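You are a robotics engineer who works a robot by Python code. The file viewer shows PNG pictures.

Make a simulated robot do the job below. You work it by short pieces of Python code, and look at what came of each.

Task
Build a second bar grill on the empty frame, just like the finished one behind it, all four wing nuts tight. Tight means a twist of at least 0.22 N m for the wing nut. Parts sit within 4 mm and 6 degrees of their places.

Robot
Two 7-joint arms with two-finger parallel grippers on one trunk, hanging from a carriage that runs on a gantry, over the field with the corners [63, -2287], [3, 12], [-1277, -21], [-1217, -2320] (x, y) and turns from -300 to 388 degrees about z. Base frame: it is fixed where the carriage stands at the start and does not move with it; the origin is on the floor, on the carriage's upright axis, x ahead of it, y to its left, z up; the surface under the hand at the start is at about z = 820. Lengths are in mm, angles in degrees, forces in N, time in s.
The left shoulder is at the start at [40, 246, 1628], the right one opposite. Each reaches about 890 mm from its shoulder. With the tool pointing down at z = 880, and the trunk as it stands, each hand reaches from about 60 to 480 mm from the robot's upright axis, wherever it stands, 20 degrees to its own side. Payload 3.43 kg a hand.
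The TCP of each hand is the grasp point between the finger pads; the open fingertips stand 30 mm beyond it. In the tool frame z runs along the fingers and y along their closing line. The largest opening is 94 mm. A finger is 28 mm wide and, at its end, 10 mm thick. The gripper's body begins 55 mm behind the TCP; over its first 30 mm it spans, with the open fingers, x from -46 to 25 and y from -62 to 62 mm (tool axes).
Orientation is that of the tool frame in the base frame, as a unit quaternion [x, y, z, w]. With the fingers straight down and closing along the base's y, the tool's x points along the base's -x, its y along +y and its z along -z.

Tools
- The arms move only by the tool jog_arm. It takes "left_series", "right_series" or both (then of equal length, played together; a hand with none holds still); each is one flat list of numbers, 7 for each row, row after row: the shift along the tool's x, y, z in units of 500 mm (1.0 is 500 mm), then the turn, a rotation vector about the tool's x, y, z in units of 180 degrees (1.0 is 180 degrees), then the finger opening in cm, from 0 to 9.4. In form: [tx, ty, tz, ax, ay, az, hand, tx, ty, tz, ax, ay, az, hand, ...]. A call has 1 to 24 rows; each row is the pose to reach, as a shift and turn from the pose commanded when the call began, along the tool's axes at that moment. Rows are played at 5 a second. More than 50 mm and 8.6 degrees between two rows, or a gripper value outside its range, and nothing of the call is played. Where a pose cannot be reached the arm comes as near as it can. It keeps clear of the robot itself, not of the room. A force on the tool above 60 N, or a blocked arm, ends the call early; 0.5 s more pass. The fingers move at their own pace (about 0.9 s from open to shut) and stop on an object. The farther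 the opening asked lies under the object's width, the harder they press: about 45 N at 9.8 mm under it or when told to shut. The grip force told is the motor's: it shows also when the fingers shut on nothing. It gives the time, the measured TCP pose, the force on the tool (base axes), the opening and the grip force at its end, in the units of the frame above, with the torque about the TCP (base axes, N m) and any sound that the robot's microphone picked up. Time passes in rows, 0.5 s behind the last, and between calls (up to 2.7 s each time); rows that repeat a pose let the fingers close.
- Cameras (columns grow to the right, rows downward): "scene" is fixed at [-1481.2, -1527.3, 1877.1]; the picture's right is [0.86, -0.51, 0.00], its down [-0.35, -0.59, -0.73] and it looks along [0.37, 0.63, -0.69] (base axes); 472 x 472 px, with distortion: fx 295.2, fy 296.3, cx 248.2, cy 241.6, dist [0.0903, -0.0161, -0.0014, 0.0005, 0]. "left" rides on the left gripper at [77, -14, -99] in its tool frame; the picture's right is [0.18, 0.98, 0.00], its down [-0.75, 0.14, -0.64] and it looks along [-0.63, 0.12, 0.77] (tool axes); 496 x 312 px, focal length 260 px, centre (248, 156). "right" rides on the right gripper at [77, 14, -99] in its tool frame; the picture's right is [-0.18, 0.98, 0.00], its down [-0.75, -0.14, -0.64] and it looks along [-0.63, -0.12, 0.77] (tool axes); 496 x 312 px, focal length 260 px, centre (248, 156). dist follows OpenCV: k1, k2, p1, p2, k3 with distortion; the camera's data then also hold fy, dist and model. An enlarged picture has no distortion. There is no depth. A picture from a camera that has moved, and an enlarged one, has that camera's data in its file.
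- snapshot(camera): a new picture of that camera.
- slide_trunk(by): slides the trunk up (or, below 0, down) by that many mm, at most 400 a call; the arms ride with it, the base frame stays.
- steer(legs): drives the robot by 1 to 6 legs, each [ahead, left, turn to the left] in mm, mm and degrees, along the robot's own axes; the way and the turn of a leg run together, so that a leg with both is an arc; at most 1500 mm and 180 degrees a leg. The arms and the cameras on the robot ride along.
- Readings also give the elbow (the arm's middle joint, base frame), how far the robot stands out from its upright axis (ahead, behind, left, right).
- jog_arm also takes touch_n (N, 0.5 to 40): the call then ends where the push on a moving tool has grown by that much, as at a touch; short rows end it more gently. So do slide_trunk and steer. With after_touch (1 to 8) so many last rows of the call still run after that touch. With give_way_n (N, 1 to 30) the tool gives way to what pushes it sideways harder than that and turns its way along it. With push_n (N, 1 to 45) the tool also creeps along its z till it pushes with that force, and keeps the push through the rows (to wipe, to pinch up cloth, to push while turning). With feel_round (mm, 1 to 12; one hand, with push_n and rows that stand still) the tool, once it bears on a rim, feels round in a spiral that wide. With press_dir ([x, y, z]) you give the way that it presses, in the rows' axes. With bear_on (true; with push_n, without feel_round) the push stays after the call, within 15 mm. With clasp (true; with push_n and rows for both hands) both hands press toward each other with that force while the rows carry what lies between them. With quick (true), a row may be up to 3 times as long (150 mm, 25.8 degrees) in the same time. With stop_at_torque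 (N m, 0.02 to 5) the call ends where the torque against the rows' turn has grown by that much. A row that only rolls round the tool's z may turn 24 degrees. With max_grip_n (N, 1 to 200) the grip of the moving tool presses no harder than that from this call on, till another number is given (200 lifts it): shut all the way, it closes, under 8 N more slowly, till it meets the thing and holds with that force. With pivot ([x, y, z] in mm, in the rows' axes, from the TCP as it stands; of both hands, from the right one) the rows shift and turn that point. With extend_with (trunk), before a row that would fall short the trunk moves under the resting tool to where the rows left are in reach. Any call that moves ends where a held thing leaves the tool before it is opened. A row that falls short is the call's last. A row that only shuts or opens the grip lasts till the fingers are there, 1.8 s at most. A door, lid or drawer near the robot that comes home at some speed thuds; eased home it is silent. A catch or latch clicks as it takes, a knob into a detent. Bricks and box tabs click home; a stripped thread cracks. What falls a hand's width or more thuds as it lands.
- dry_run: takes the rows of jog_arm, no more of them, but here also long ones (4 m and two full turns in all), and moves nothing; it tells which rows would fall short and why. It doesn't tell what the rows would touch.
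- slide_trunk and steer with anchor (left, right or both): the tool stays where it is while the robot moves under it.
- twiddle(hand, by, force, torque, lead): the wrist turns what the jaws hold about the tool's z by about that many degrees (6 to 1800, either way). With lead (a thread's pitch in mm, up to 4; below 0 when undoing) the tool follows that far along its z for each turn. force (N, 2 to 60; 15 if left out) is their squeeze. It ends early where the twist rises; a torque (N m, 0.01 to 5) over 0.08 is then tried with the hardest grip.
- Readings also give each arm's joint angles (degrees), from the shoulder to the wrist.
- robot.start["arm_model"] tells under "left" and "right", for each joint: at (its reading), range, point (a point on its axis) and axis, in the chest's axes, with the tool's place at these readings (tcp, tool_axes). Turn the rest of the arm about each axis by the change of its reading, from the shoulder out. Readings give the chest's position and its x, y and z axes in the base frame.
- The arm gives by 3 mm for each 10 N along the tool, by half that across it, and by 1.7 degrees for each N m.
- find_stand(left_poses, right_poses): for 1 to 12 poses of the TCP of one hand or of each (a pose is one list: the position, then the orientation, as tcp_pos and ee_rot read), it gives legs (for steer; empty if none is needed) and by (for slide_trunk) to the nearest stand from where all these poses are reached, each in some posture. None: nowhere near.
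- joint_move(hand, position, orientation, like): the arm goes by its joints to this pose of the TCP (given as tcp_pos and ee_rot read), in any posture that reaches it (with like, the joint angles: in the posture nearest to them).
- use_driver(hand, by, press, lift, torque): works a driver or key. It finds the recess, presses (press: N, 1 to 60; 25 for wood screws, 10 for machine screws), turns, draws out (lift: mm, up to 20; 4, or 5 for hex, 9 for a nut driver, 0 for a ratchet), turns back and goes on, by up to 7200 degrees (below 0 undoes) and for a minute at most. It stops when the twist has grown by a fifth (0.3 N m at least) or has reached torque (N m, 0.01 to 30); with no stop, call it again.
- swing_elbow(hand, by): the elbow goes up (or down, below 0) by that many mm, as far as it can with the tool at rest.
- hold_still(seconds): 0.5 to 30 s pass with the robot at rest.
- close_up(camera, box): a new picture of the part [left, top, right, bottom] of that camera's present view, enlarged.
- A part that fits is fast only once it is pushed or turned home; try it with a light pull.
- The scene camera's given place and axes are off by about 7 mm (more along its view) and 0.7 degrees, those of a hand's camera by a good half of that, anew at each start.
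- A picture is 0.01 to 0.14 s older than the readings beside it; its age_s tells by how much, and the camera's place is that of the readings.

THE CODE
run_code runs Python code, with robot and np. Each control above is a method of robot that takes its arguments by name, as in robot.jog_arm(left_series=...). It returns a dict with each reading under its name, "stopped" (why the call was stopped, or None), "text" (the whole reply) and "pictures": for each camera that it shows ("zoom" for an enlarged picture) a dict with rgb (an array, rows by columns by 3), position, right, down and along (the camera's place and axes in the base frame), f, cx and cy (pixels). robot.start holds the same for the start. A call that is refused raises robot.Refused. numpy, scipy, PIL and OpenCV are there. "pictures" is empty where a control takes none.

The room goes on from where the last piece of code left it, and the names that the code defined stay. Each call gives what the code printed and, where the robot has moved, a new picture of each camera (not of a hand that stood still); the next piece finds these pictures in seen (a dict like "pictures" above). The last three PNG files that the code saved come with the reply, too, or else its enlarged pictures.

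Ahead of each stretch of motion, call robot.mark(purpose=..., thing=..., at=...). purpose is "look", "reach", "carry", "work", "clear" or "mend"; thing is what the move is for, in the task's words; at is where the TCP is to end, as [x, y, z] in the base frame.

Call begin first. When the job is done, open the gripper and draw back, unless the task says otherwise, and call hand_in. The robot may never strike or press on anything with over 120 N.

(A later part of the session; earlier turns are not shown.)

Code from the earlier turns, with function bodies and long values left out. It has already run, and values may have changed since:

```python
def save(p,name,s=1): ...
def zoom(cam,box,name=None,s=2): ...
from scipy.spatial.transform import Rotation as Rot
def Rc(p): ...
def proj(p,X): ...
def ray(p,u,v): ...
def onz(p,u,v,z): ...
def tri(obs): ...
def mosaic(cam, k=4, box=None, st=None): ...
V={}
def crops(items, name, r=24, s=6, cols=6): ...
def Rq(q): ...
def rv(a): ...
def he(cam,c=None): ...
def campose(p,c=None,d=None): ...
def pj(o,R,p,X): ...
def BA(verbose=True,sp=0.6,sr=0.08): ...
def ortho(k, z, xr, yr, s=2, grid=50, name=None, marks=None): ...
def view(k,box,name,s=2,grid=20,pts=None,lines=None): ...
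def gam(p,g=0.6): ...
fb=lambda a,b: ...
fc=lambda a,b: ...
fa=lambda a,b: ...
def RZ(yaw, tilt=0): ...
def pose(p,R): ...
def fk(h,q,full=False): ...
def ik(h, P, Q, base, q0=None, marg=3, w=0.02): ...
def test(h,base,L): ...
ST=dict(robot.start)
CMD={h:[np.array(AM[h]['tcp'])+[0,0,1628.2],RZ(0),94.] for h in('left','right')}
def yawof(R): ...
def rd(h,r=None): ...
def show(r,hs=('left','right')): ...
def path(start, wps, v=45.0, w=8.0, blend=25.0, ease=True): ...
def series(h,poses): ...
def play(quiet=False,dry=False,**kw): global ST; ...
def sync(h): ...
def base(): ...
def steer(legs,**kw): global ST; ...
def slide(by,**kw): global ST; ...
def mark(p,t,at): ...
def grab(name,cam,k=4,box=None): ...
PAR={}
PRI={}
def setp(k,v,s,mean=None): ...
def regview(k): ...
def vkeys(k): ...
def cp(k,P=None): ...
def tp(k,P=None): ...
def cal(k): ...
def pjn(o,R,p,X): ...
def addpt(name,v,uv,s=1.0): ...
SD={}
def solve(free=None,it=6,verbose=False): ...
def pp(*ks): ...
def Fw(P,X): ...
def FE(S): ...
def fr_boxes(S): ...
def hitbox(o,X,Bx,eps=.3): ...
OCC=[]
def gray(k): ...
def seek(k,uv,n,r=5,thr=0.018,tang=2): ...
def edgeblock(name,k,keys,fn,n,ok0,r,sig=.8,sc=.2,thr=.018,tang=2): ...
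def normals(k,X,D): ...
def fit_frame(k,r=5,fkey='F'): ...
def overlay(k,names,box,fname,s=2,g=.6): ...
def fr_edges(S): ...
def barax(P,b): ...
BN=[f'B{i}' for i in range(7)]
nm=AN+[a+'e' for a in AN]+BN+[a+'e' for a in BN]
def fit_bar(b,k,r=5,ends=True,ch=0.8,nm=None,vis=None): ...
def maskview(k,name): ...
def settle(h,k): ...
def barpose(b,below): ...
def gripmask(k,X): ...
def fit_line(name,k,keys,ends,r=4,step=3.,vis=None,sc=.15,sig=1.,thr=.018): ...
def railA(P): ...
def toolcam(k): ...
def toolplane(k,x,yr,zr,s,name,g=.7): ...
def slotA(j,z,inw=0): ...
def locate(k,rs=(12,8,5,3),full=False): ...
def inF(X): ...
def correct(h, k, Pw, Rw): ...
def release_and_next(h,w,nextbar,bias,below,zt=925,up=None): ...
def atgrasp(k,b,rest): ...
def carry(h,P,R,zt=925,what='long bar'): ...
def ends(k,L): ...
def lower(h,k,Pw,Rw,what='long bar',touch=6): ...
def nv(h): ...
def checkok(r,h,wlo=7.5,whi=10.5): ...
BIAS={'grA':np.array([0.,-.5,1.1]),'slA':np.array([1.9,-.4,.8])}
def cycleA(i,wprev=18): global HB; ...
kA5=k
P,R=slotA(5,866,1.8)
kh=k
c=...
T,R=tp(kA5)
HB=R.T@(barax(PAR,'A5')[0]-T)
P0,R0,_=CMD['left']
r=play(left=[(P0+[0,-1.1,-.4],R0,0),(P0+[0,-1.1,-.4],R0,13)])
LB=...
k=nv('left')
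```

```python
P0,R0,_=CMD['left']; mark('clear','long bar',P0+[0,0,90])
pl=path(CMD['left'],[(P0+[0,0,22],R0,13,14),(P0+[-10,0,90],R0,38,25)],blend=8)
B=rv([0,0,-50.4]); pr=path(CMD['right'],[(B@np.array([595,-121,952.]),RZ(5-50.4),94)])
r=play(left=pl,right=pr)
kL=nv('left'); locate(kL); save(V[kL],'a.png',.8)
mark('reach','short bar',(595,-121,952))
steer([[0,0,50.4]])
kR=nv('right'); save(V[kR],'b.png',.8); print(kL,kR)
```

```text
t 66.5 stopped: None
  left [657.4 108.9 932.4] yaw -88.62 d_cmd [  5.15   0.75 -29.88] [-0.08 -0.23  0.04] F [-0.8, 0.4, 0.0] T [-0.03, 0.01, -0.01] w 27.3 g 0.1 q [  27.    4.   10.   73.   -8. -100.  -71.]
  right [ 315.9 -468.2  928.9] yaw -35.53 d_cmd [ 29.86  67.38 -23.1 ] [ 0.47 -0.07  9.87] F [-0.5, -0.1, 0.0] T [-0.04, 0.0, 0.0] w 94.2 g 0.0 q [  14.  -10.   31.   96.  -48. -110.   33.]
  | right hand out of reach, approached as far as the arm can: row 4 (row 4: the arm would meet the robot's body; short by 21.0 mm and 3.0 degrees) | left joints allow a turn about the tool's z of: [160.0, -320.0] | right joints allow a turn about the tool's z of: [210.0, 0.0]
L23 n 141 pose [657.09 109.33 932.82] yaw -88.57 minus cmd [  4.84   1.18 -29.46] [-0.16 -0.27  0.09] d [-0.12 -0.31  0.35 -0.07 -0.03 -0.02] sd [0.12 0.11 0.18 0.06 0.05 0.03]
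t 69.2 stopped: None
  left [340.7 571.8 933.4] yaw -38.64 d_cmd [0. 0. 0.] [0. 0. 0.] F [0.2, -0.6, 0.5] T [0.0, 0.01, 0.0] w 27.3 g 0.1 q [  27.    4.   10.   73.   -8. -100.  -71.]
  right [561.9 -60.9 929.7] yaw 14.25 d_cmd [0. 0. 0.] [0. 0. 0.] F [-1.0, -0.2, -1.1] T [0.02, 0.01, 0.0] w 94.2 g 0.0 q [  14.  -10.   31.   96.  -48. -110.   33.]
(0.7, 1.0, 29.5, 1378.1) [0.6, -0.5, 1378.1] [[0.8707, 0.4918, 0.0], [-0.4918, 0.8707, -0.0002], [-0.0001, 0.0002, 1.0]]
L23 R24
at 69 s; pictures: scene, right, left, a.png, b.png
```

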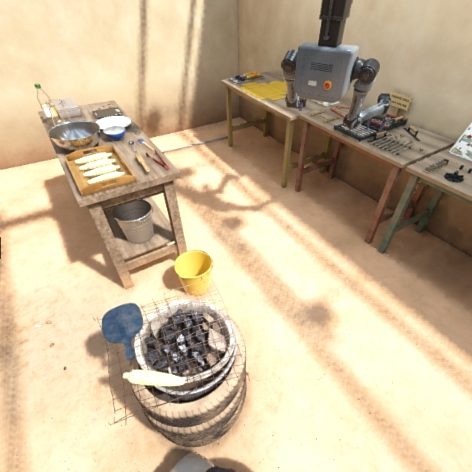

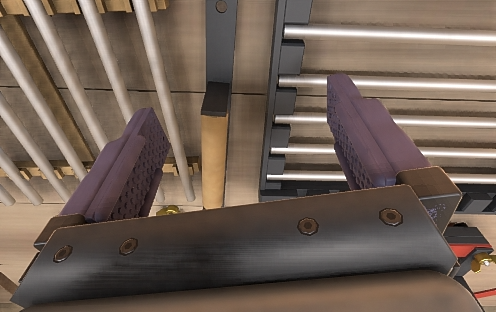

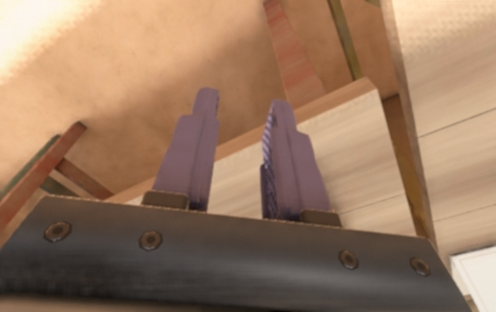

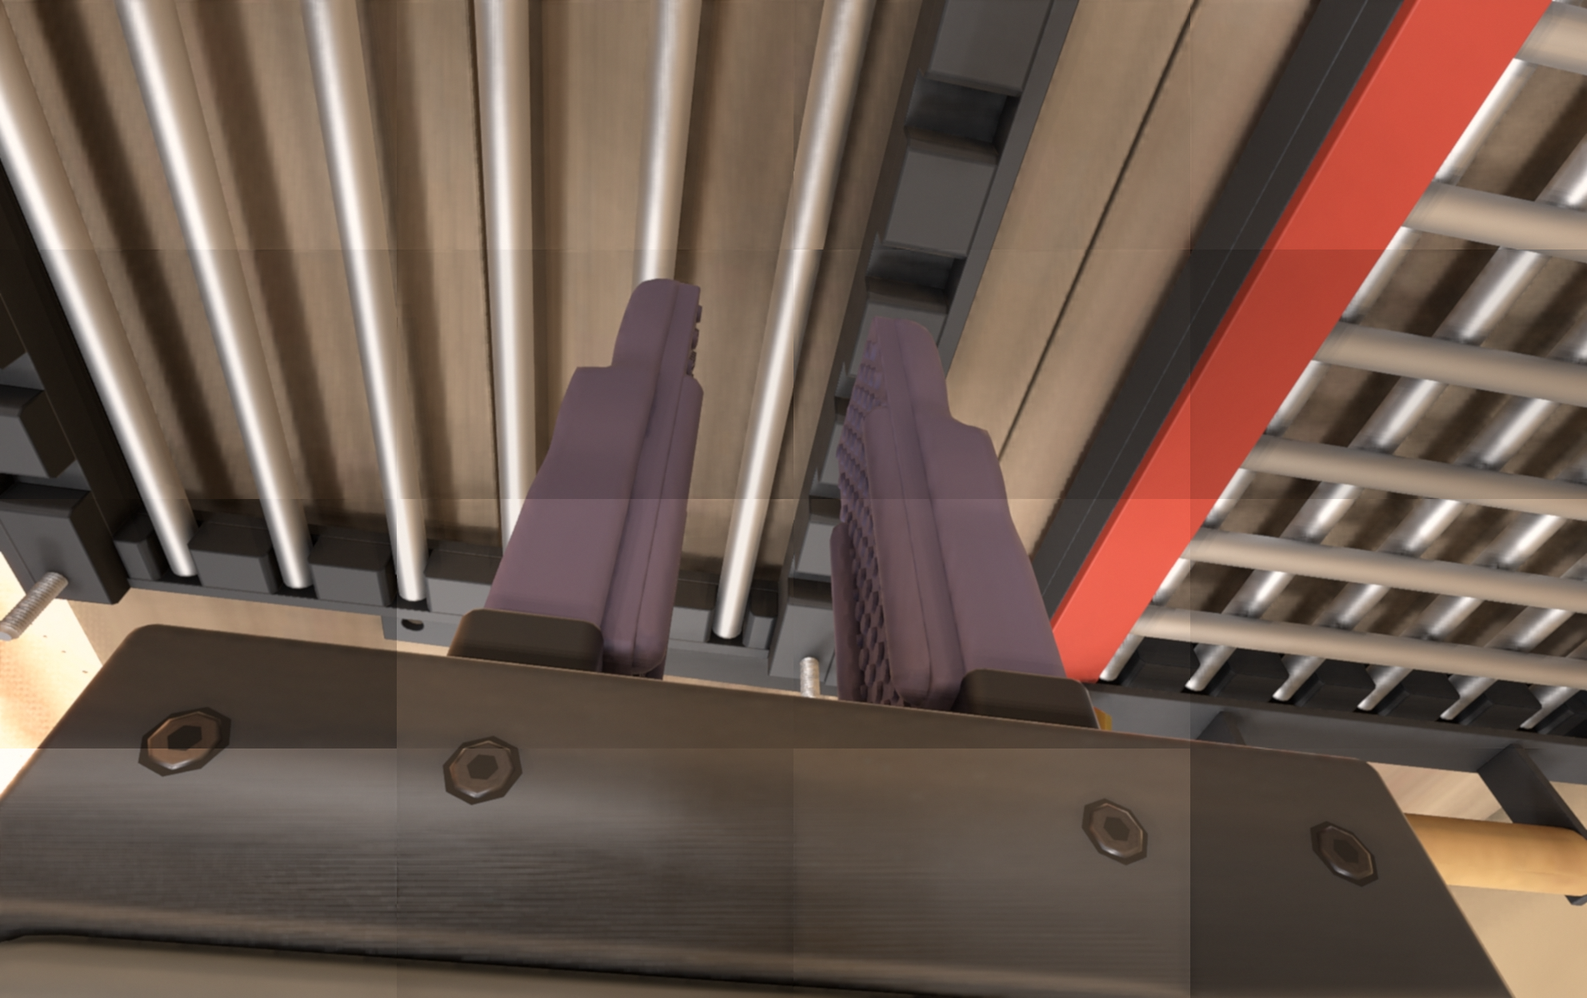

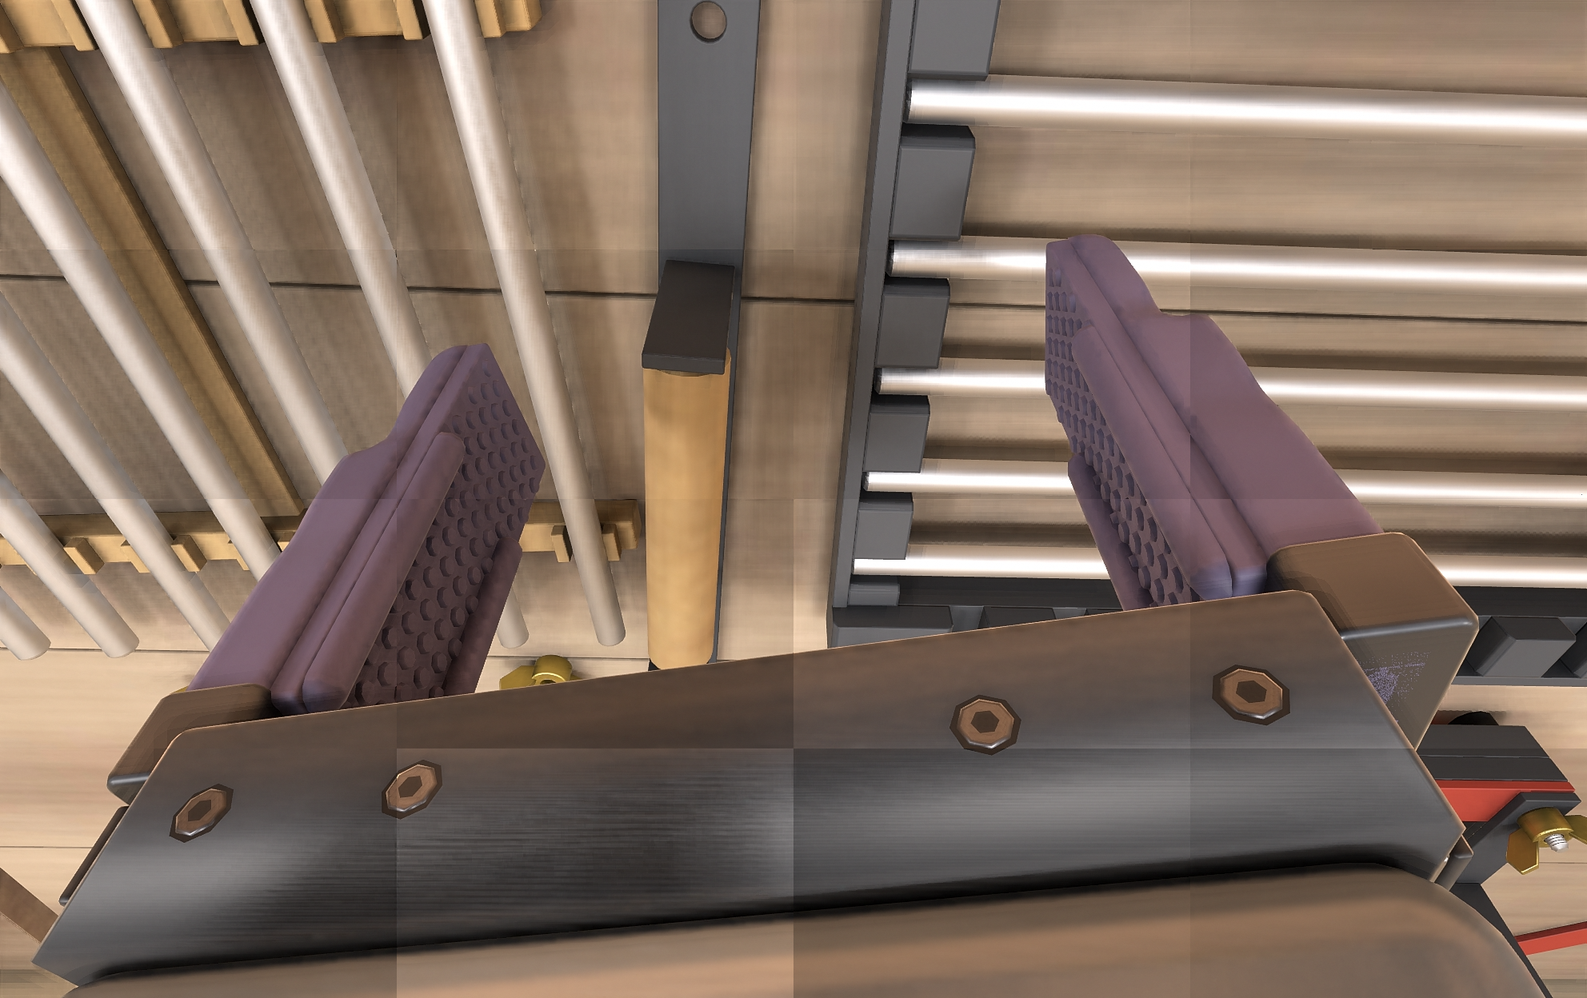

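```python
_play=play
def play(quiet=False,dry=False,check=True,**kw):
    if not dry and check and max(len(kw.get(h,[])) for h in('left','right'))>3:
        P={h:list(kw[h]) for h in('left','right') if h in kw}; n=max(len(p) for p in P.values())
        for h in P: P[h]+=[P[h][-1]]*(n-len(P[h]))
        ii=np.linspace(0,n-1,min(n,24)).round().astype(int)
        t=robot.dry_run(**{h+'_series':series(h,[P[h][i] for i in ii]) for h in P})['text']
        assert t.strip().startswith('every row is in reach'),t
    r=_play(quiet=quiet,dry=dry,**kw)
    if not dry and 'out of reach' in r['text']: raise RuntimeError('fell short: '+r['text'][-400:])
    return r
OCC[:]=[[(u-5.5,-140,-20),(u+5.5,140,-9.5)] for u in (np.arange(6)-2.5)*34]
regview('R24')
for r_ in(10,7,4,3):
    fit_frame('R24',r_); c=[fit_bar(b,'R24',r_*1.2) for b in BN]; solve(free=['dR24','right'])
addpt('h1n','R24',(708/.8,20.5/.8))
solve(verbose=True); print(c); pp('right','left','F','RB',*BN); print(PAR['dR24']-PRI['dR24'][0],tp('R24')[0],yawof(tp('R24')[1]))
overlay('R24',['frame']+nm,[0,0,1984,900],'a',1,.7)
P,R=barpose('B0',4.5)
play(right=path(CMD['right'],[(P+[0,0,50],R,26),(P+[0,0,16],R,22),(P,R,22,12)],blend=20),dry=True)
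P6,R6=barpose('B6',4.5); P7=Fw(PAR,[0,102,20])
play(right=path(CMD['right'],[(P6+[0,0,60],R,26),(P6,R,22),(P6+[0,0,60],R,26),(P7+[0,0,50],RZ(1.4),22),(P7,RZ(1.4),22)],blend=0),dry=True)
```

```text
cost 440.3 n 1102 last step 0.008
[5047, 5024, 30, 34, 29, 5017, 5003]
right [-1.01  3.29 -0.8  -0.23 -0.41  0.17] +- [0.25 0.22 1.03 0.04 0.06 0.05]
left [-2.06  3.37  3.45 -0.15  0.1   0.08] +- [0.23 0.13 1.03 0.02 0.03 0.03]
F [579.56 107.24 855.13   1.41] +- [0.16 0.2  1.03 0.03]
RB [837.83   4.85 234.61] +- [1.04 0.03 0.26]
B0 [ 594.38 -121.29    5.1 ] +- [0.29 0.22 0.07]
B1 [ 597.41 -155.12    5.12] +- [0.29 0.22 0.08]
B2 [ 600.61 -188.95    5.16] +- [0.33 0.24 0.1 ]
B3 [ 603.89 -225.11    5.17] +- [0.35 0.25 0.1 ]
B4 [ 606.56 -256.62    5.21] +- [0.36 0.27 0.11]
B5 [ 609.76 -292.79    5.26] +- [0.36 0.28 0.1 ]
B6 [ 612.36 -324.35    5.3 ] +- [0.38 0.3  0.11]
[ 0.36 -0.1  -0.29  0.04 -0.03 -0.07] [561.57 -60.42 929.93] 14.179974488285158
6 rows: every row is in reach
23 rows: right hand would fall short: row 1, 2, 3, 4, 5, 6, 7, 8, 9, 10, 11, 12, 13 (row 1: the arm would meet the robot's body; short by 20.0 mm and 1.0 degrees; another posture of the arm reaches the last pose; with extend_with the robot looks for a place from which the rows are in reach)
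at 69 s; pictures: scene, a.png
```

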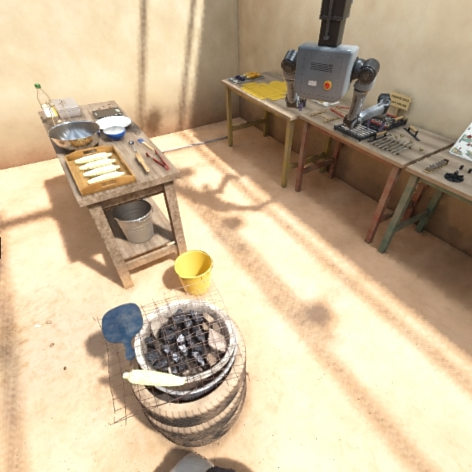

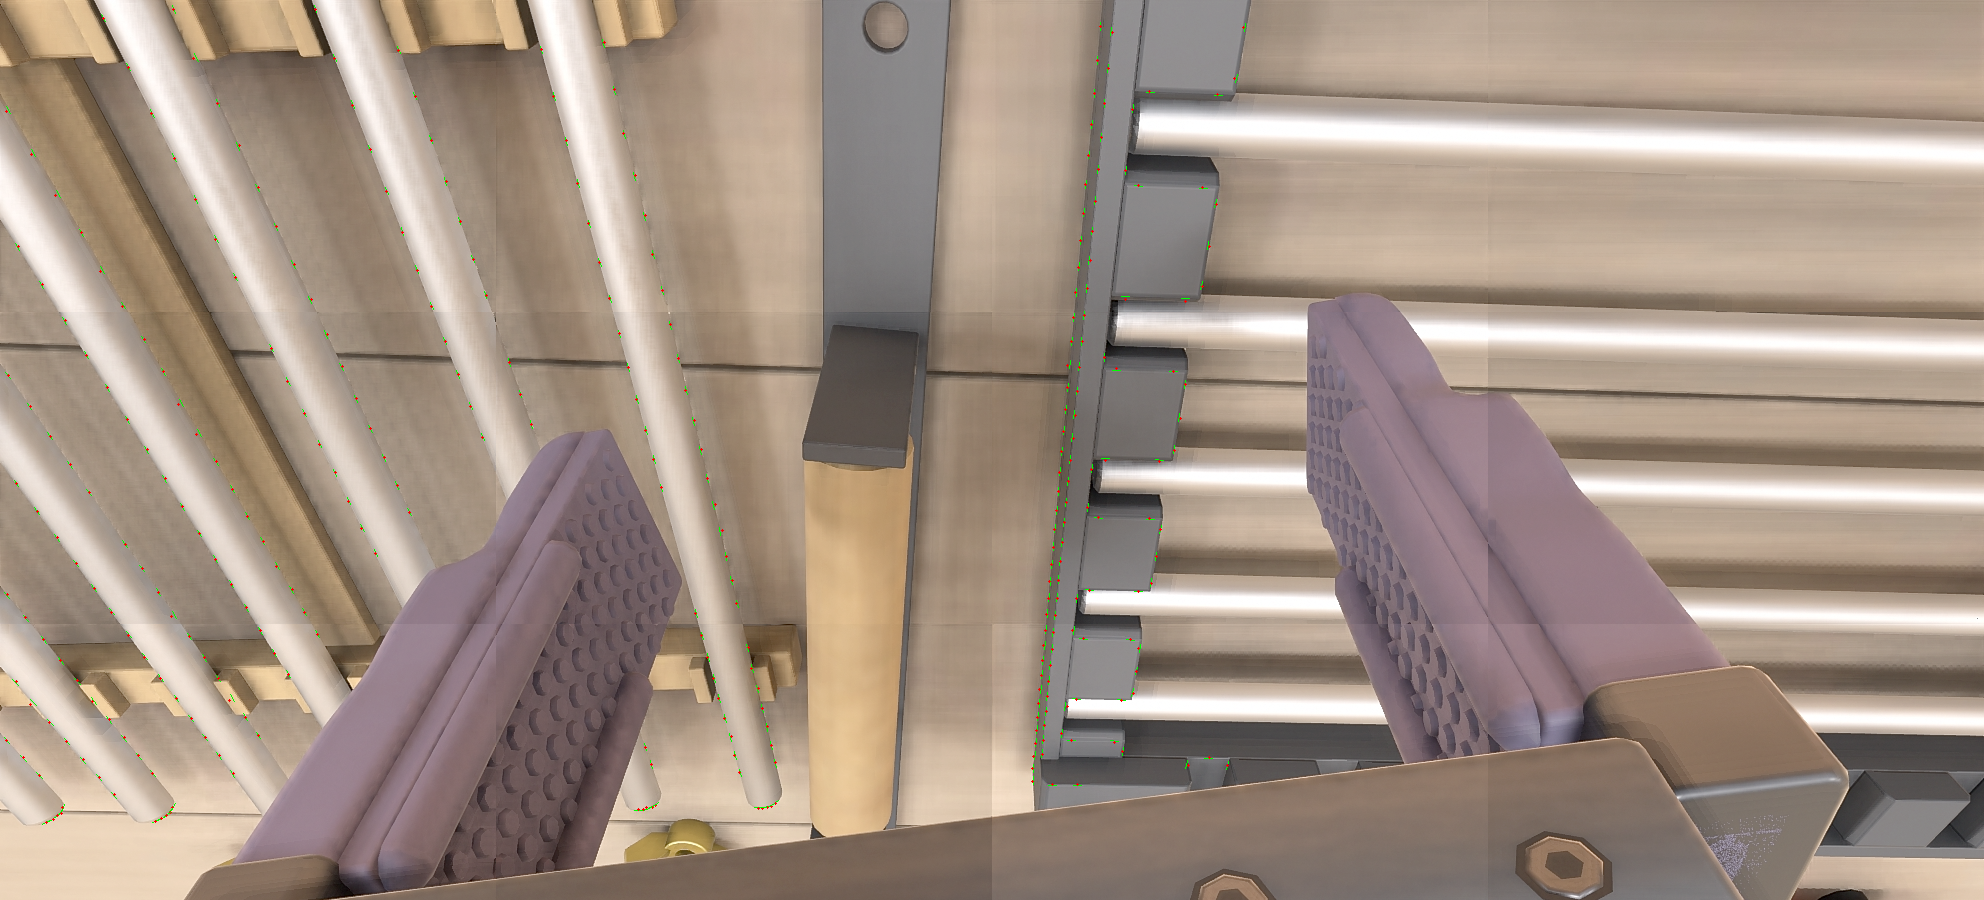

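```python
def dry(h,L,**kw):
    t=robot.dry_run(**{h+'_series':series(h,[(np.array(a[0],float),a[1],22) for a in L])},**kw); print(t['text'],{k:v for k,v in t.items() if k not in('text','pictures')}); return t
def hi(P,z): return np.r_[P[:2],z]
def cyc(b,j,zt=916):
    P,R=barpose(b,4.5); S=Fw(PAR,[0,(j-3)*34,21]); Rs=RZ(1.4)
    return [(hi(P,zt),R),(P,R),(hi(P,zt),R),(hi(S,zt),Rs),(S,Rs),(hi(S,zt),Rs)]
dry('right',cyc('B0',6)+cyc('B1',5)+cyc('B2',4)+cyc('B3',3))
dry('right',cyc('B0',6)+cyc('B6',0))
dry('right',cyc('B0',0)+cyc('B6',6))
print(ST['right_elbow'],ST['right_joint angles'])
```

```text
right hand would fall short: row 19, 21 (row 19: the arm would meet the robot's body; short by 20.0 mm and 0.0 degrees; another posture of the arm reaches the last pose; with extend_with the robot looks for a place from which the rows are in reach) {'stopped': None, 'right hand would fall short': "row 19, 21 (row 19: the arm would meet the robot's body; short by 20.0 mm and 0.0 degrees; another posture of the arm reaches the last pose; with extend_with the robot looks for a place from which the rows are in reach)"}
right hand would fall short: row 7, 8, 9, 10, 11, 12 (row 7: the arm would meet the robot's body; short by 127.0 mm and 1.0 degrees; another posture of the arm reaches the last pose; with extend_with the robot looks for a place from which the rows are in reach) {'stopped': None, 'right hand would fall short': "row 7, 8, 9, 10, 11, 12 (row 7: the arm would meet the robot's body; short by 127.0 mm and 1.0 degrees; another posture of the arm reaches the last pose; with extend_with the robot looks for a place from which the rows are in reach)"}
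right hand would fall short: row 7, 8, 9, 10, 11, 12 (row 7: the arm would meet the robot's body; short by 128.0 mm and 1.0 degrees; another posture of the arm reaches the last pose; with extend_with the robot looks for a place from which the rows are in reach) {'stopped': None, 'right hand would fall short': "row 7, 8, 9, 10, 11, 12 (row 7: the arm would meet the robot's body; short by 128.0 mm and 1.0 degrees; another posture of the arm reaches the last pose; with extend_with the robot looks for a place from which the rows are in reach)"}
[229.2, -108.1, 1060.2] [14.1, -9.5, 31.2, 96.1, -48.5, -110.4, 32.8]
at 69 s; pictures: scene
```

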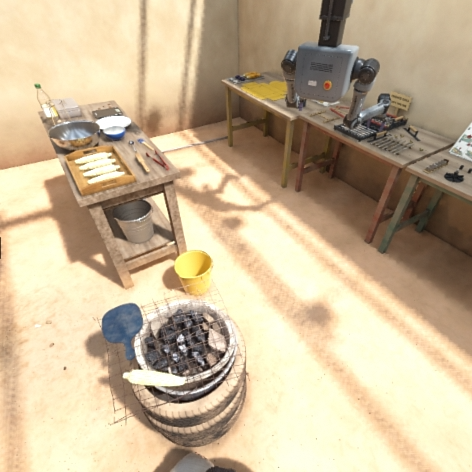

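```python
CMD['right'][0]=(tp('R24')[0]+rd('right')[0])/2; CMD['right'][1]=RZ(14.25)
setp('KB',[676.,-218.6,832.7,5.2,12.],[3,.01,1,.5,1])
def railB(P):
    x,y,z,a,w=P['KB']; R=rv([0,0,a]); E=[]
    for j in range(6):
        v=(j-2.5)*34
        for u in(0,w): E.append([R@[u,v-5,0]+[x,y,z],R@[u,v+5,0]+[x,y,z]])
    return E
print(onz(cal('R24'),660,654,832.7),onz(cal('R24'),660,688,832.7))
P,R=barpose('B0',4.8); P=P-[0,0,.5]; mark('reach','short bar',P)
r=play(right=path(CMD['right'],[(P+[0,0,55],R,26),(P+[0,0,16],R,22,25),(P,R,22,12)],blend=20)+[(P,R,0)]); checkok(r,'right')
k=nv('right'); regview(k); kg=k
view(gam(V[k],.8),[0,0,1984,1000],'a',1,100,pts=proj(cal(k),np.array(railB(PAR)).reshape(-1,3)))
view(gam(V['R24'],.8),[0,600,850,780],'b',2,100,pts=proj(cal('R24'),np.array(railB(PAR)).reshape(-1,3)))
```

```text
[ 663.88 -134.29  832.7 ] [ 675.83 -135.99  832.7 ]
t 71.8 stopped: None
  right [ 594.5 -121.3  863.9] yaw 5.16 d_cmd [ 0.12 -0.01  1.37] [-0.02  0.34  0.06] F [1.2, -0.5, -0.4] T [-0.02, 0.0, -0.01] w 8.7 g 44.5 q [ 12.   2.  30.  83. -43. -97.  37.]
  | right joints allow a turn about the tool's z of: [230.0, -240.0]
at 72 s; pictures: scene, right, a.png, b.png
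```

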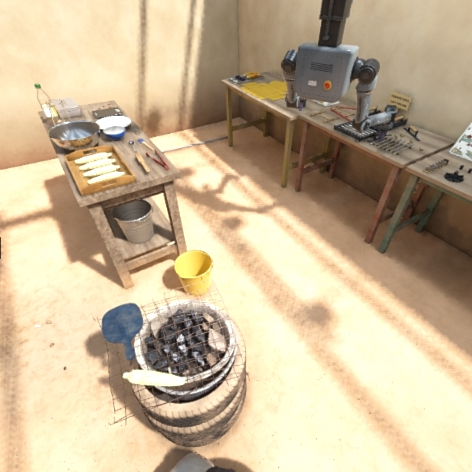

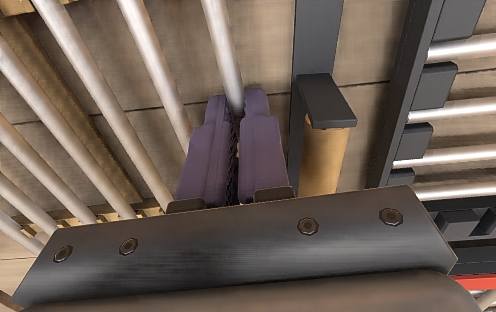

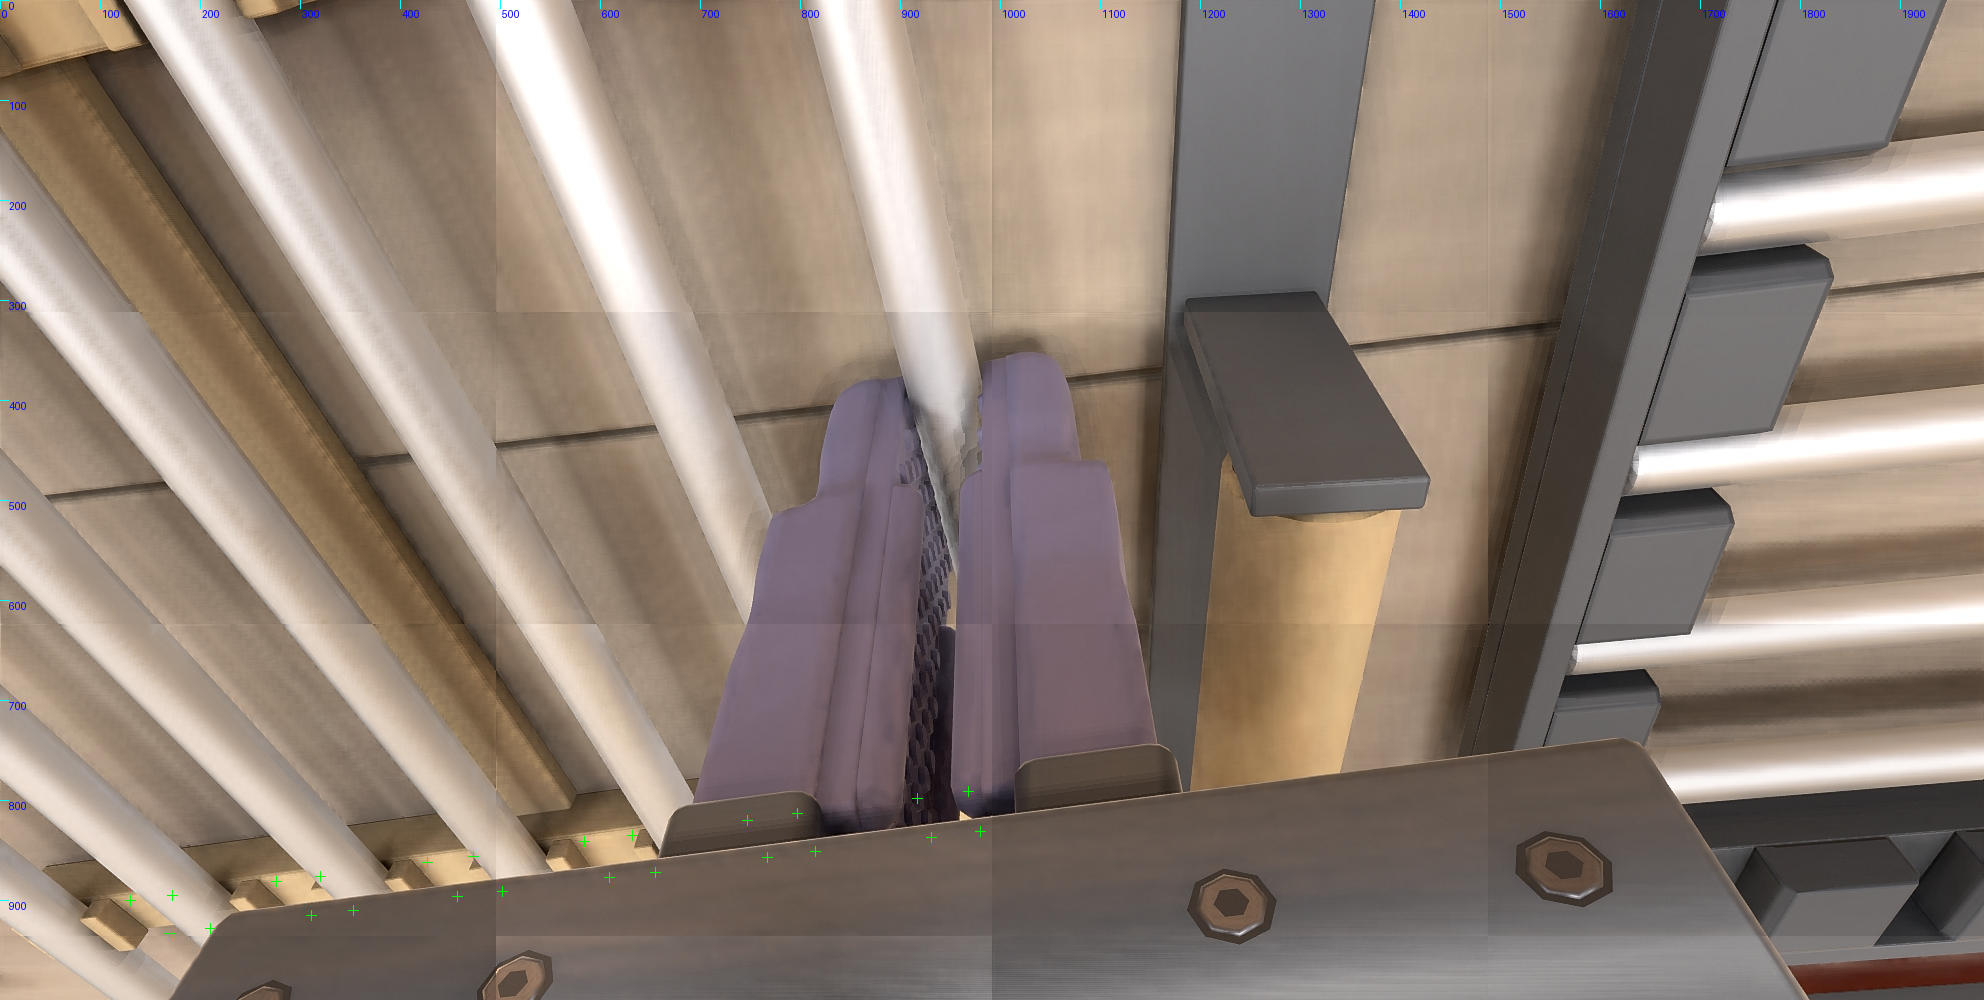

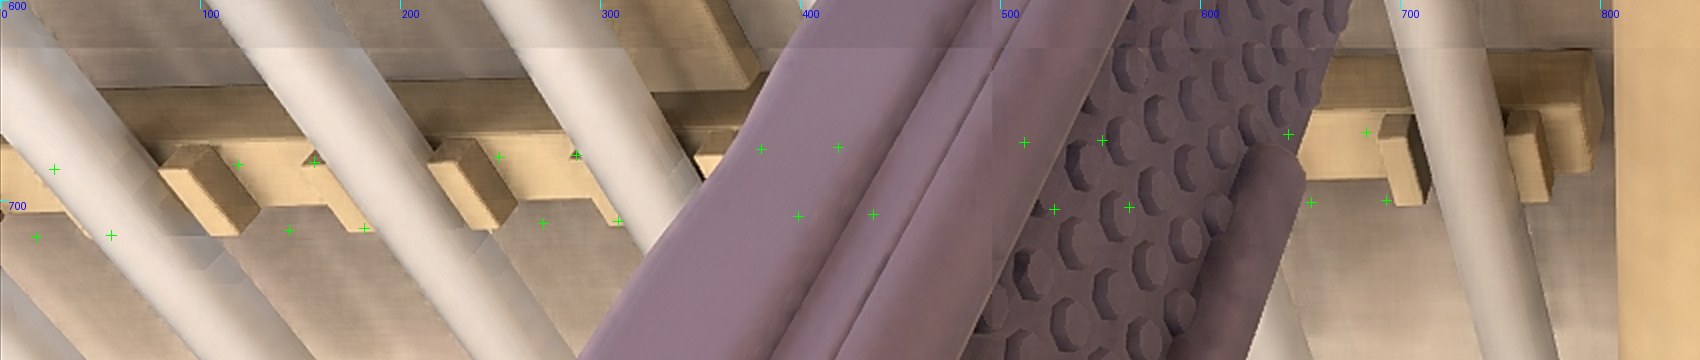

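```python
setp('KB',[671.7,-216.3,832.7,5.2,12.],[3,.01,1,.5,1])
for r_ in(7,4,3):
    c=[fit_line('railB',q,['KB'],railB,r_ if q==kg else min(r_,4),step=2.5) for q in('R0','R1','R24',kg)]
    c+=[fit_frame(kg,r_)]+[fit_bar(b,kg,r_*1.3,ends=False) for b in BN[1:]]; solve(free=['KB','d'+kg])
solve(verbose=True); print(c); pp('KB','right')
def atgrasp(k,b,rest):
    regview(k); rail=('railA',['KA'],railA) if b[0]=='A' else ('railB',['KB'],railB)
    for r_ in(10,6,3):
        c=[fit_line(rail[0],k,rail[1],rail[2],r_,step=2.)]+[fit_bar(x,k,r_*1.3,ends=False) for x in rest]; solve(free=['d'+k])
    T,R=tp(k); C=V[k]['cmd']; H=R.T@(barax(PAR,b)[0]-T)
    print(k,c,'minus cmd',T-C[0],np.degrees(Rot.from_matrix(R@C[1].T).as_rotvec()),'d',PAR['d'+k]-PRI['d'+k][0],'sd',SD['d'+k][:3],'HB',H,'pitch %.2f'%(57.3*(R.T@barax(PAR,b)[1])[2])); H[1]=0
    return H
HB=atgrasp(kg,'B0',BN[1:]); BIAS['grB']=tp(kg)[0]-V[kg]['cmd'][0]
def slotB(j,z):
    c=Fw(PAR,[0,(j-3)*34,0]); c[2]=z; R=RZ(PAR['F'][3]); return c-R@HB,R
P,R=slotB(6,865); r=carry('right',P-[0,0,.5],R,zt=924,what='short bar'); checkok(r,'right')
k=nv('right'); T,_=locate(k); ends(k,234.6); overlay(k,['frame'],[0,0,1984,1000],'a',1,.6)
```

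```text
cost 473.4 n 1143 last step 0.004
[36, 12, 18, 6, np.int64(80), 18, 35, 22, 26, 15, 10]
KB [ 672.09 -216.3   832.52    5.09   11.83] +- [0.81 0.01 0.83 0.14 0.29]
right [-1.07  3.28 -0.98 -0.23 -0.38  0.16] +- [0.23 0.21 0.86 0.04 0.05 0.04]
R25 [10, 18, 34, 21, 26, 15, 10] minus cmd [-0.6   0.64  0.63] [0.01 0.47 0.05] d [-0.29  0.16 -0.77 -0.01  0.07 -0.  ] sd [0.11 0.05 0.05] HB [-0.73 -0.73 25.1 ] pitch -0.47
t 74.6 stopped: None
  right [577.5 210.4 890. ] yaw 1.37 d_cmd [1.17 1.24 0.4 ] [ 0.11  0.23 -0.04] F [0.0, -1.0, -1.0] T [0.0, -0.02, 0.02] w 8.6 g 45.4 q [ 37.  -6. -10.  50. -24. -87.  63.]
  | right joints allow a turn about the tool's z of: [200.0, -350.0]
R26 n 65 pose [577.6  210.32 890.37] yaw 1.48 minus cmd [1.26 1.16 0.77] [0.05 0.21 0.07] d [ 0.08 -0.13  0.28 -0.04 -0.02  0.03] sd [0.12 0.09 0.22 0.05 0.08 0.04]
  bar centre/ends in frame [  1.2  103.15   9.91] [-116.1   103.02   10.34] [118.5  103.29   9.47]
at 75 s; pictures: scene, right, a.png
```

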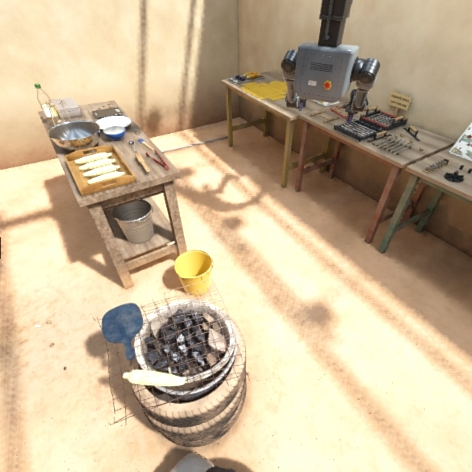

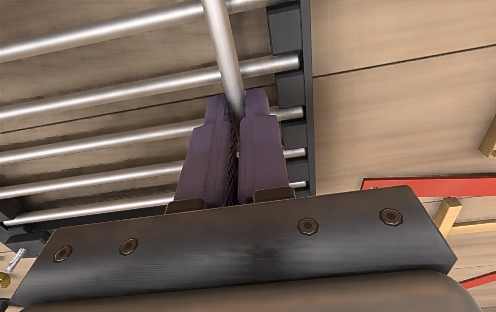

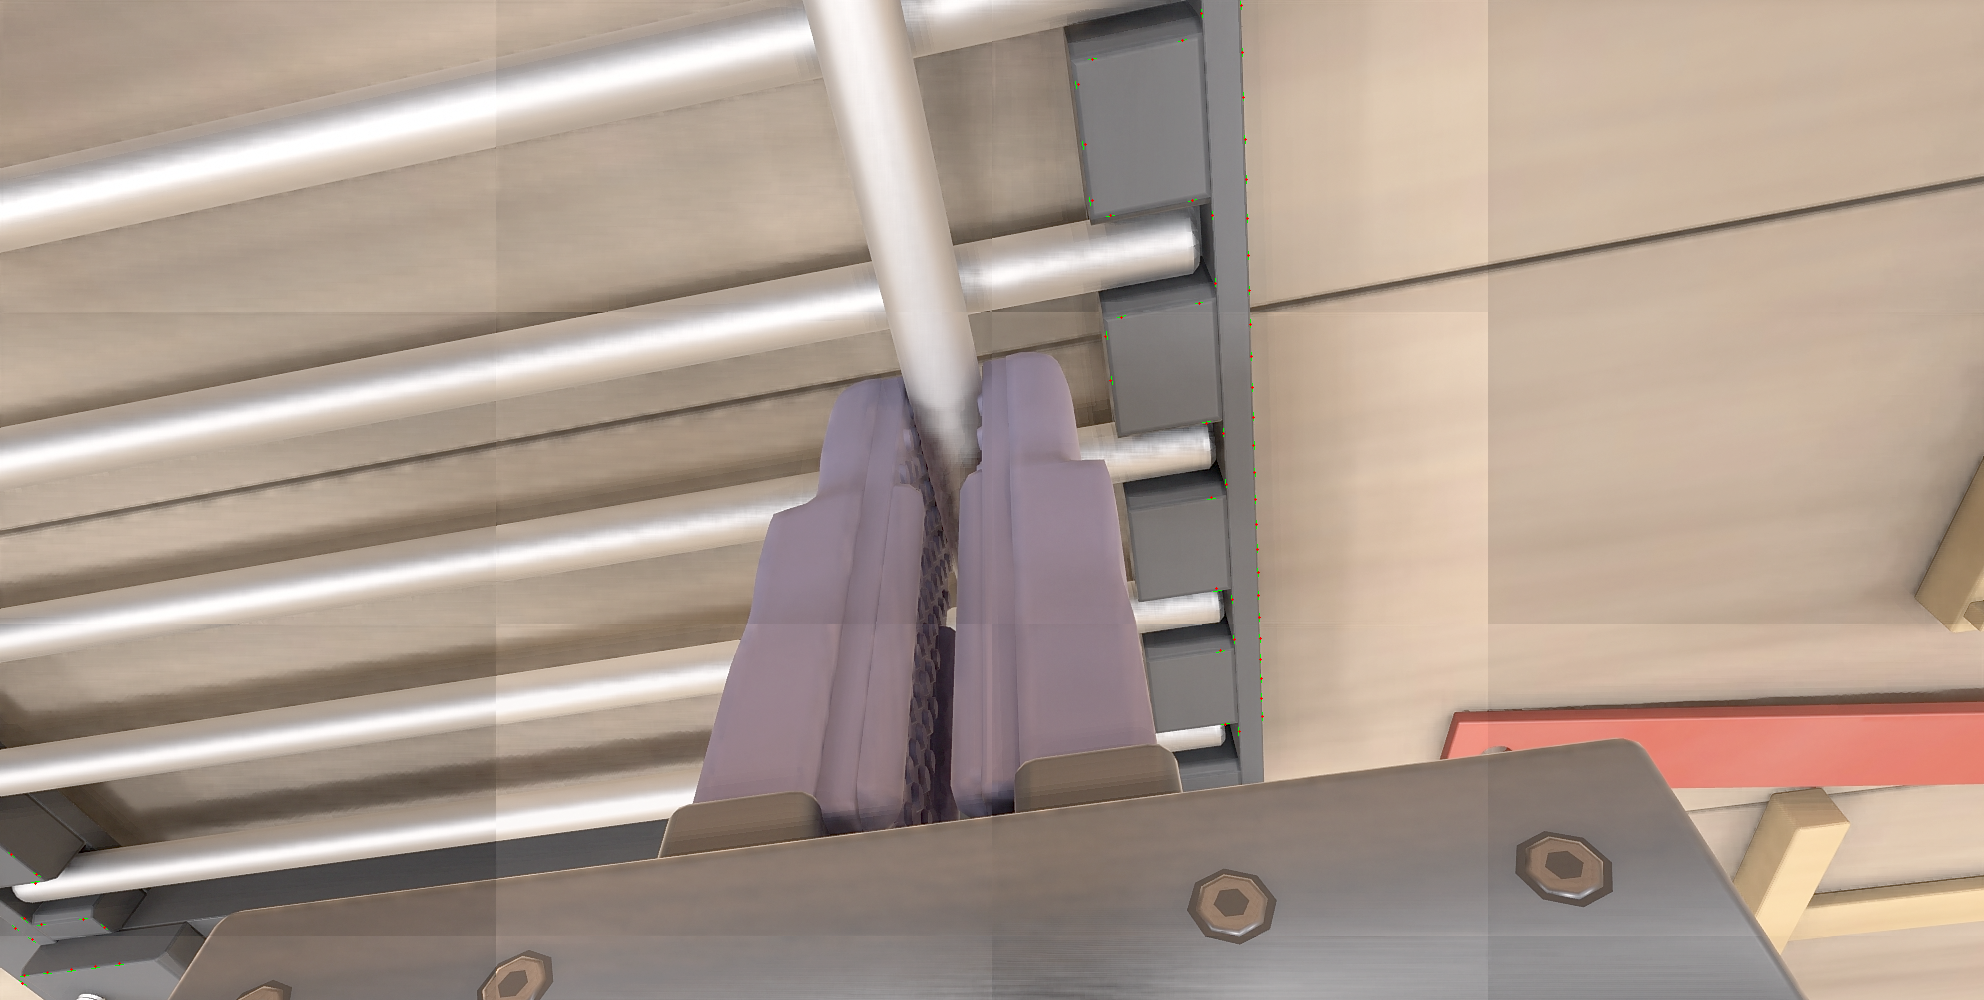

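```python
def lower(h,k,Pw,Rw,what='long bar',touch=6,gain=.75):
    P,R=correct(h,k,Pw,Rw); P[:2]=CMD[h][0][:2]+gain*(P-CMD[h][0])[:2]; mark('carry',what,P); dz=CMD[h][0][2]-P[2]
    return play(**{h:path(CMD[h],[(P+[0,0,dz*.62],R,0),(P,R,0)],v=5,blend=3,ease=False)},touch_n=touch)
BIAS['slB']=T-V[k]['cmd'][0]
r=lower('right',k,*slotB(6,851.3),what='short bar'); checkok(r,'right')
k=nv('right'); locate(k,(8,5,3)); ends(k,234.6); overlay(k,['frame'],[0,0,1984,1000],'a',.6,.6)
```

```text
t 75.7 stopped: None
  right [575.4 207.9 875.8] yaw 1.37 d_cmd [ 0.01 -0.39  0.17] [0.16 0.56 0.03] F [0.2, 0.3, -1.1] T [0.03, 0.01, -0.04] w 8.6 g 44.9 q [ 37.  -6. -11.  47. -23. -85.  63.]
  | right joints allow a turn about the tool's z of: [200.0, -290.0]
R27 n 50 pose [575.76 208.51 876.21] yaw 1.45 minus cmd [0.37 0.22 0.58] [0.14 0.52 0.1 ] d [-0.3   0.33 -0.08  0.01  0.01  0.04] sd [0.13 0.08 0.23 0.05 0.08 0.05]
  bar centre/ends in frame [ -0.73 101.41  -4.25] [-118.03  101.33   -3.63] [116.57 101.49  -4.87]
at 76 s; pictures: scene, right, a.png
```

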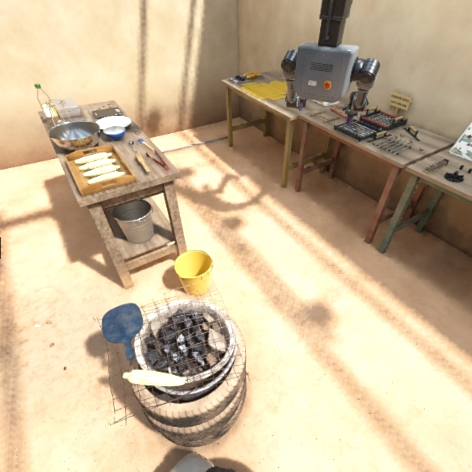

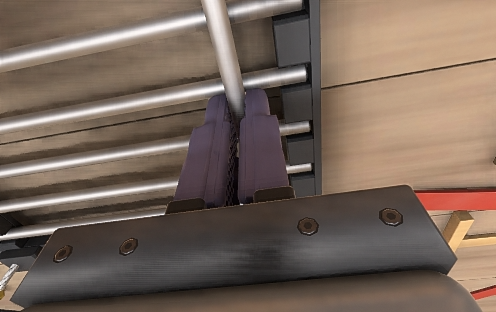

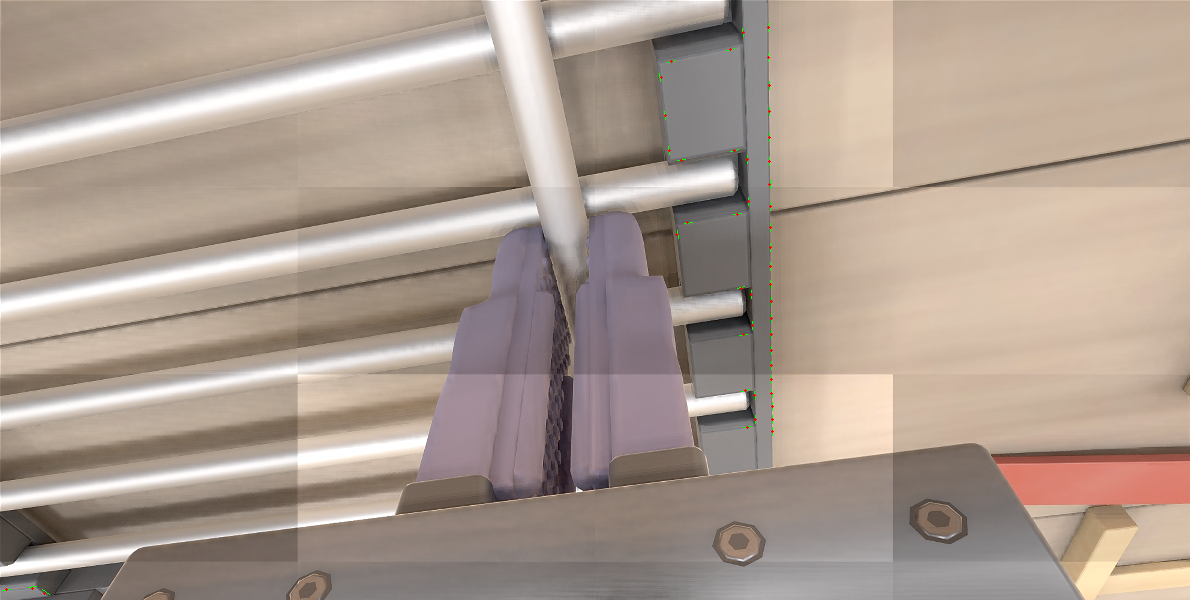

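```python
def cycleB(i,j,zt=918):
    global HB
    r=release_and_next('right',18,f'B{i}',BIAS['grB'],4.8,zt=zt+4); checkok(r,'right')
    k=nv('right'); HB=atgrasp(k,f'B{i}',BN[i+1:]); BIAS['grB']=.5*BIAS['grB']+.5*(tp(k)[0]-V[k]['cmd'][0])
    placeB(j,zt)
def placeB(j,zt=918):
    P,R=slotB(j,865); r=carry('right',P-BIAS['slB'],R,zt=zt,what='short bar'); checkok(r,'right')
    k=nv('right'); T,_=locate(k); ends(k,234.6); BIAS['slB']=.5*BIAS['slB']+.5*(T-V[k]['cmd'][0]); assert np.linalg.norm((T-P)[:2])<3
    r=lower('right',k,*slotB(j,851.3),what='short bar',gain=.55); checkok(r,'right')
    OCC.append([(-118,(j-3)*34-5.5,-10),(118,(j-3)*34+5.5,2)])
    k=nv('right'); locate(k,(8,5,3)); ends(k,234.6); overlay(k,['frame'],[0,0,1984,1000],'a',.6,.6)
OCC.append([(-118,96.5,-10),(118,107.5,2)])
cycleB(1,5); cycleB(2,4)
```

```text
t 76.7 stopped: None
  right [575.4 207.9 875.8] yaw 1.37 d_cmd [ 0.01 -0.39  0.17] [0.16 0.56 0.03] F [0.1, 0.1, -0.5] T [-0.02, -0.01, 0.0] w 17.8 g 0.1 q [ 37.  -6. -11.  47. -23. -85.  63.]
  | right joints allow a turn about the tool's z of: [200.0, -290.0]
t 80.4 stopped: None
  right [ 597.4 -155.9  861.6] yaw 5.04 d_cmd [-0.6  -0.15 -1.03] [ 0.09  0.46 -0.07] F [-0.4, -0.7, 0.1] T [0.02, 0.01, 0.03] w 8.8 g 45.2 q [ 12.   3.  36.  82. -47. -96.  36.]
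  | right joints allow a turn about the tool's z of: [240.0, -240.0]
R28 [8, 18, 8, 33, 21, 14] minus cmd [-0.7  -0.35 -1.14] [ 0.14  0.45 -0.02] d [-0.04 -0.76  0.   -0.    0.01  0.01] sd [0.29 0.13 0.23] HB [-0.37  0.91 23.44] pitch -0.44
t 83.3 stopped: None
  right [577.6 173.9 887.9] yaw 1.49 d_cmd [ 1.34 -0.12  0.23] [0.23 0.23 0.08] F [-0.2, -0.4, -2.0] T [-0.03, -0.02, 0.03] w 8.7 g 45.1 q [ 32.  -4.  -6.  58. -31. -90.  66.]
  | right joints allow a turn about the tool's z of: [200.0, -360.0]
R29 n 79 pose [576.99 173.91 887.99] yaw 1.52 minus cmd [ 0.73 -0.1   0.33] [0.2  0.21 0.1 ] d [-0.75 -0.33 -0.54 -0.06  0.    0.01] sd [0.12 0.12 0.15 0.05 0.07 0.04]
  bar centre/ends in frame [-0.65 66.83  9.19] [-117.95   66.62    9.61] [116.65  67.05   8.78]
t 84.4 stopped: None
  right [576.4 174.9 874.9] yaw 1.60 d_cmd [-0.16  0.19  0.49] [0.09 0.09 0.29] F [-0.5, -0.4, -1.6] T [0.0, -0.04, 0.02] w 8.7 g 44.7 q [ 32.  -4.  -8.  55. -30. -88.  66.]
  | right joints allow a turn about the tool's z of: [200.0, -350.0]
R30 n 63 pose [577.05 174.98 874.57] yaw 1.41 minus cmd [0.49 0.27 0.16] [0.2  0.05 0.1 ] d [ 0.03 -0.4  -0.65  0.08  0.01 -0.08] sd [0.1  0.11 0.15 0.05 0.07 0.04]
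  bar centre/ends in frame [-0.42 67.82 -4.23] [-117.72   67.82   -4.54] [116.88  67.81  -3.91]
t 85.1 stopped: None
  right [576.2 174.9 874.8] yaw 1.60 d_cmd [-0.36  0.19  0.39] [0.09 0.09 0.29] F [0.2, -0.8, 0.7] T [-0.01, 0.0, -0.01] w 17.9 g 0.0 q [ 32.  -4.  -8.  55. -30. -88.  66.]
  | right joints allow a turn about the tool's z of: [200.0, -350.0]
t 89.1 stopped: None
  right [ 600.5 -188.   862.2] yaw 5.16 d_cmd [-0.74  1.14 -1.31] [ 0.44  0.36 -0.03] F [-0.3, 0.0, -0.3] T [-0.03, 0.09, 0.0] w 9.1 g 45.4 q [ 12.   4.  40.  83. -46. -97.  31.]
  | right joints allow a turn about the tool's z of: [240.0, -230.0]
R31 [7, 5, 32, 34, 24] minus cmd [-1.34  0.54 -0.26] [ 0.4   0.39 -0.06] d [-0.24 -0.79 -0.09  0.    0.06  0.02] sd [0.29 0.16 0.23] HB [-0.81 -0.64 25.19] pitch -0.35
t 91.9 stopped: None
  right [576.6 141.8 890.2] yaw 1.60 d_cmd [-0.33  1.15  0.56] [-0.01  0.46  0.19] F [-0.6, 0.2, -1.9] T [0.02, -0.03, -0.04] w 9.0 g 44.9 q [ 28.  -4.  -2.  65. -32. -94.  64.]
  | right joints allow a turn about the tool's z of: [210.0, -350.0]
R32 n 96 pose [576.03 142.21 890.23] yaw 1.44 minus cmd [-0.91  1.56  0.59] [0.01 0.37 0.03] d [-0.53 -0.12 -0.72 -0.01  0.01 -0.07] sd [0.1  0.15 0.1  0.05 0.06 0.04]
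  bar centre/ends in frame [-2.04 35.09  9.68] [-119.33   35.04   10.43] [115.26  35.14   8.93]
t 92.8 stopped: None
  right [577.6 140.7 876.4] yaw 1.38 d_cmd [-0.38  0.62  0.5 ] [ 0.13  0.02 -0.01] F [-0.2, 0.6, -1.1] T [0.04, 0.0, -0.03] w 9.0 g 44.6 q [ 28.  -2.  -4.  63. -31. -90.  64.]
  | right joints allow a turn about the tool's z of: [210.0, -350.0]
R33 n 77 pose [577.46 140.79 876.32] yaw 1.40 minus cmd [-0.52  0.71  0.42] [0.12 0.02 0.01] d [-0.44  0.05  0.16  0.03 -0.02 -0.04] sd [0.1  0.15 0.1  0.05 0.06 0.04]
  bar centre/ends in frame [-0.32 33.67 -4.22] [-117.62   33.71   -4.95] [116.98  33.63  -3.5 ]
at 93 s; pictures: scene, right, a.png
```

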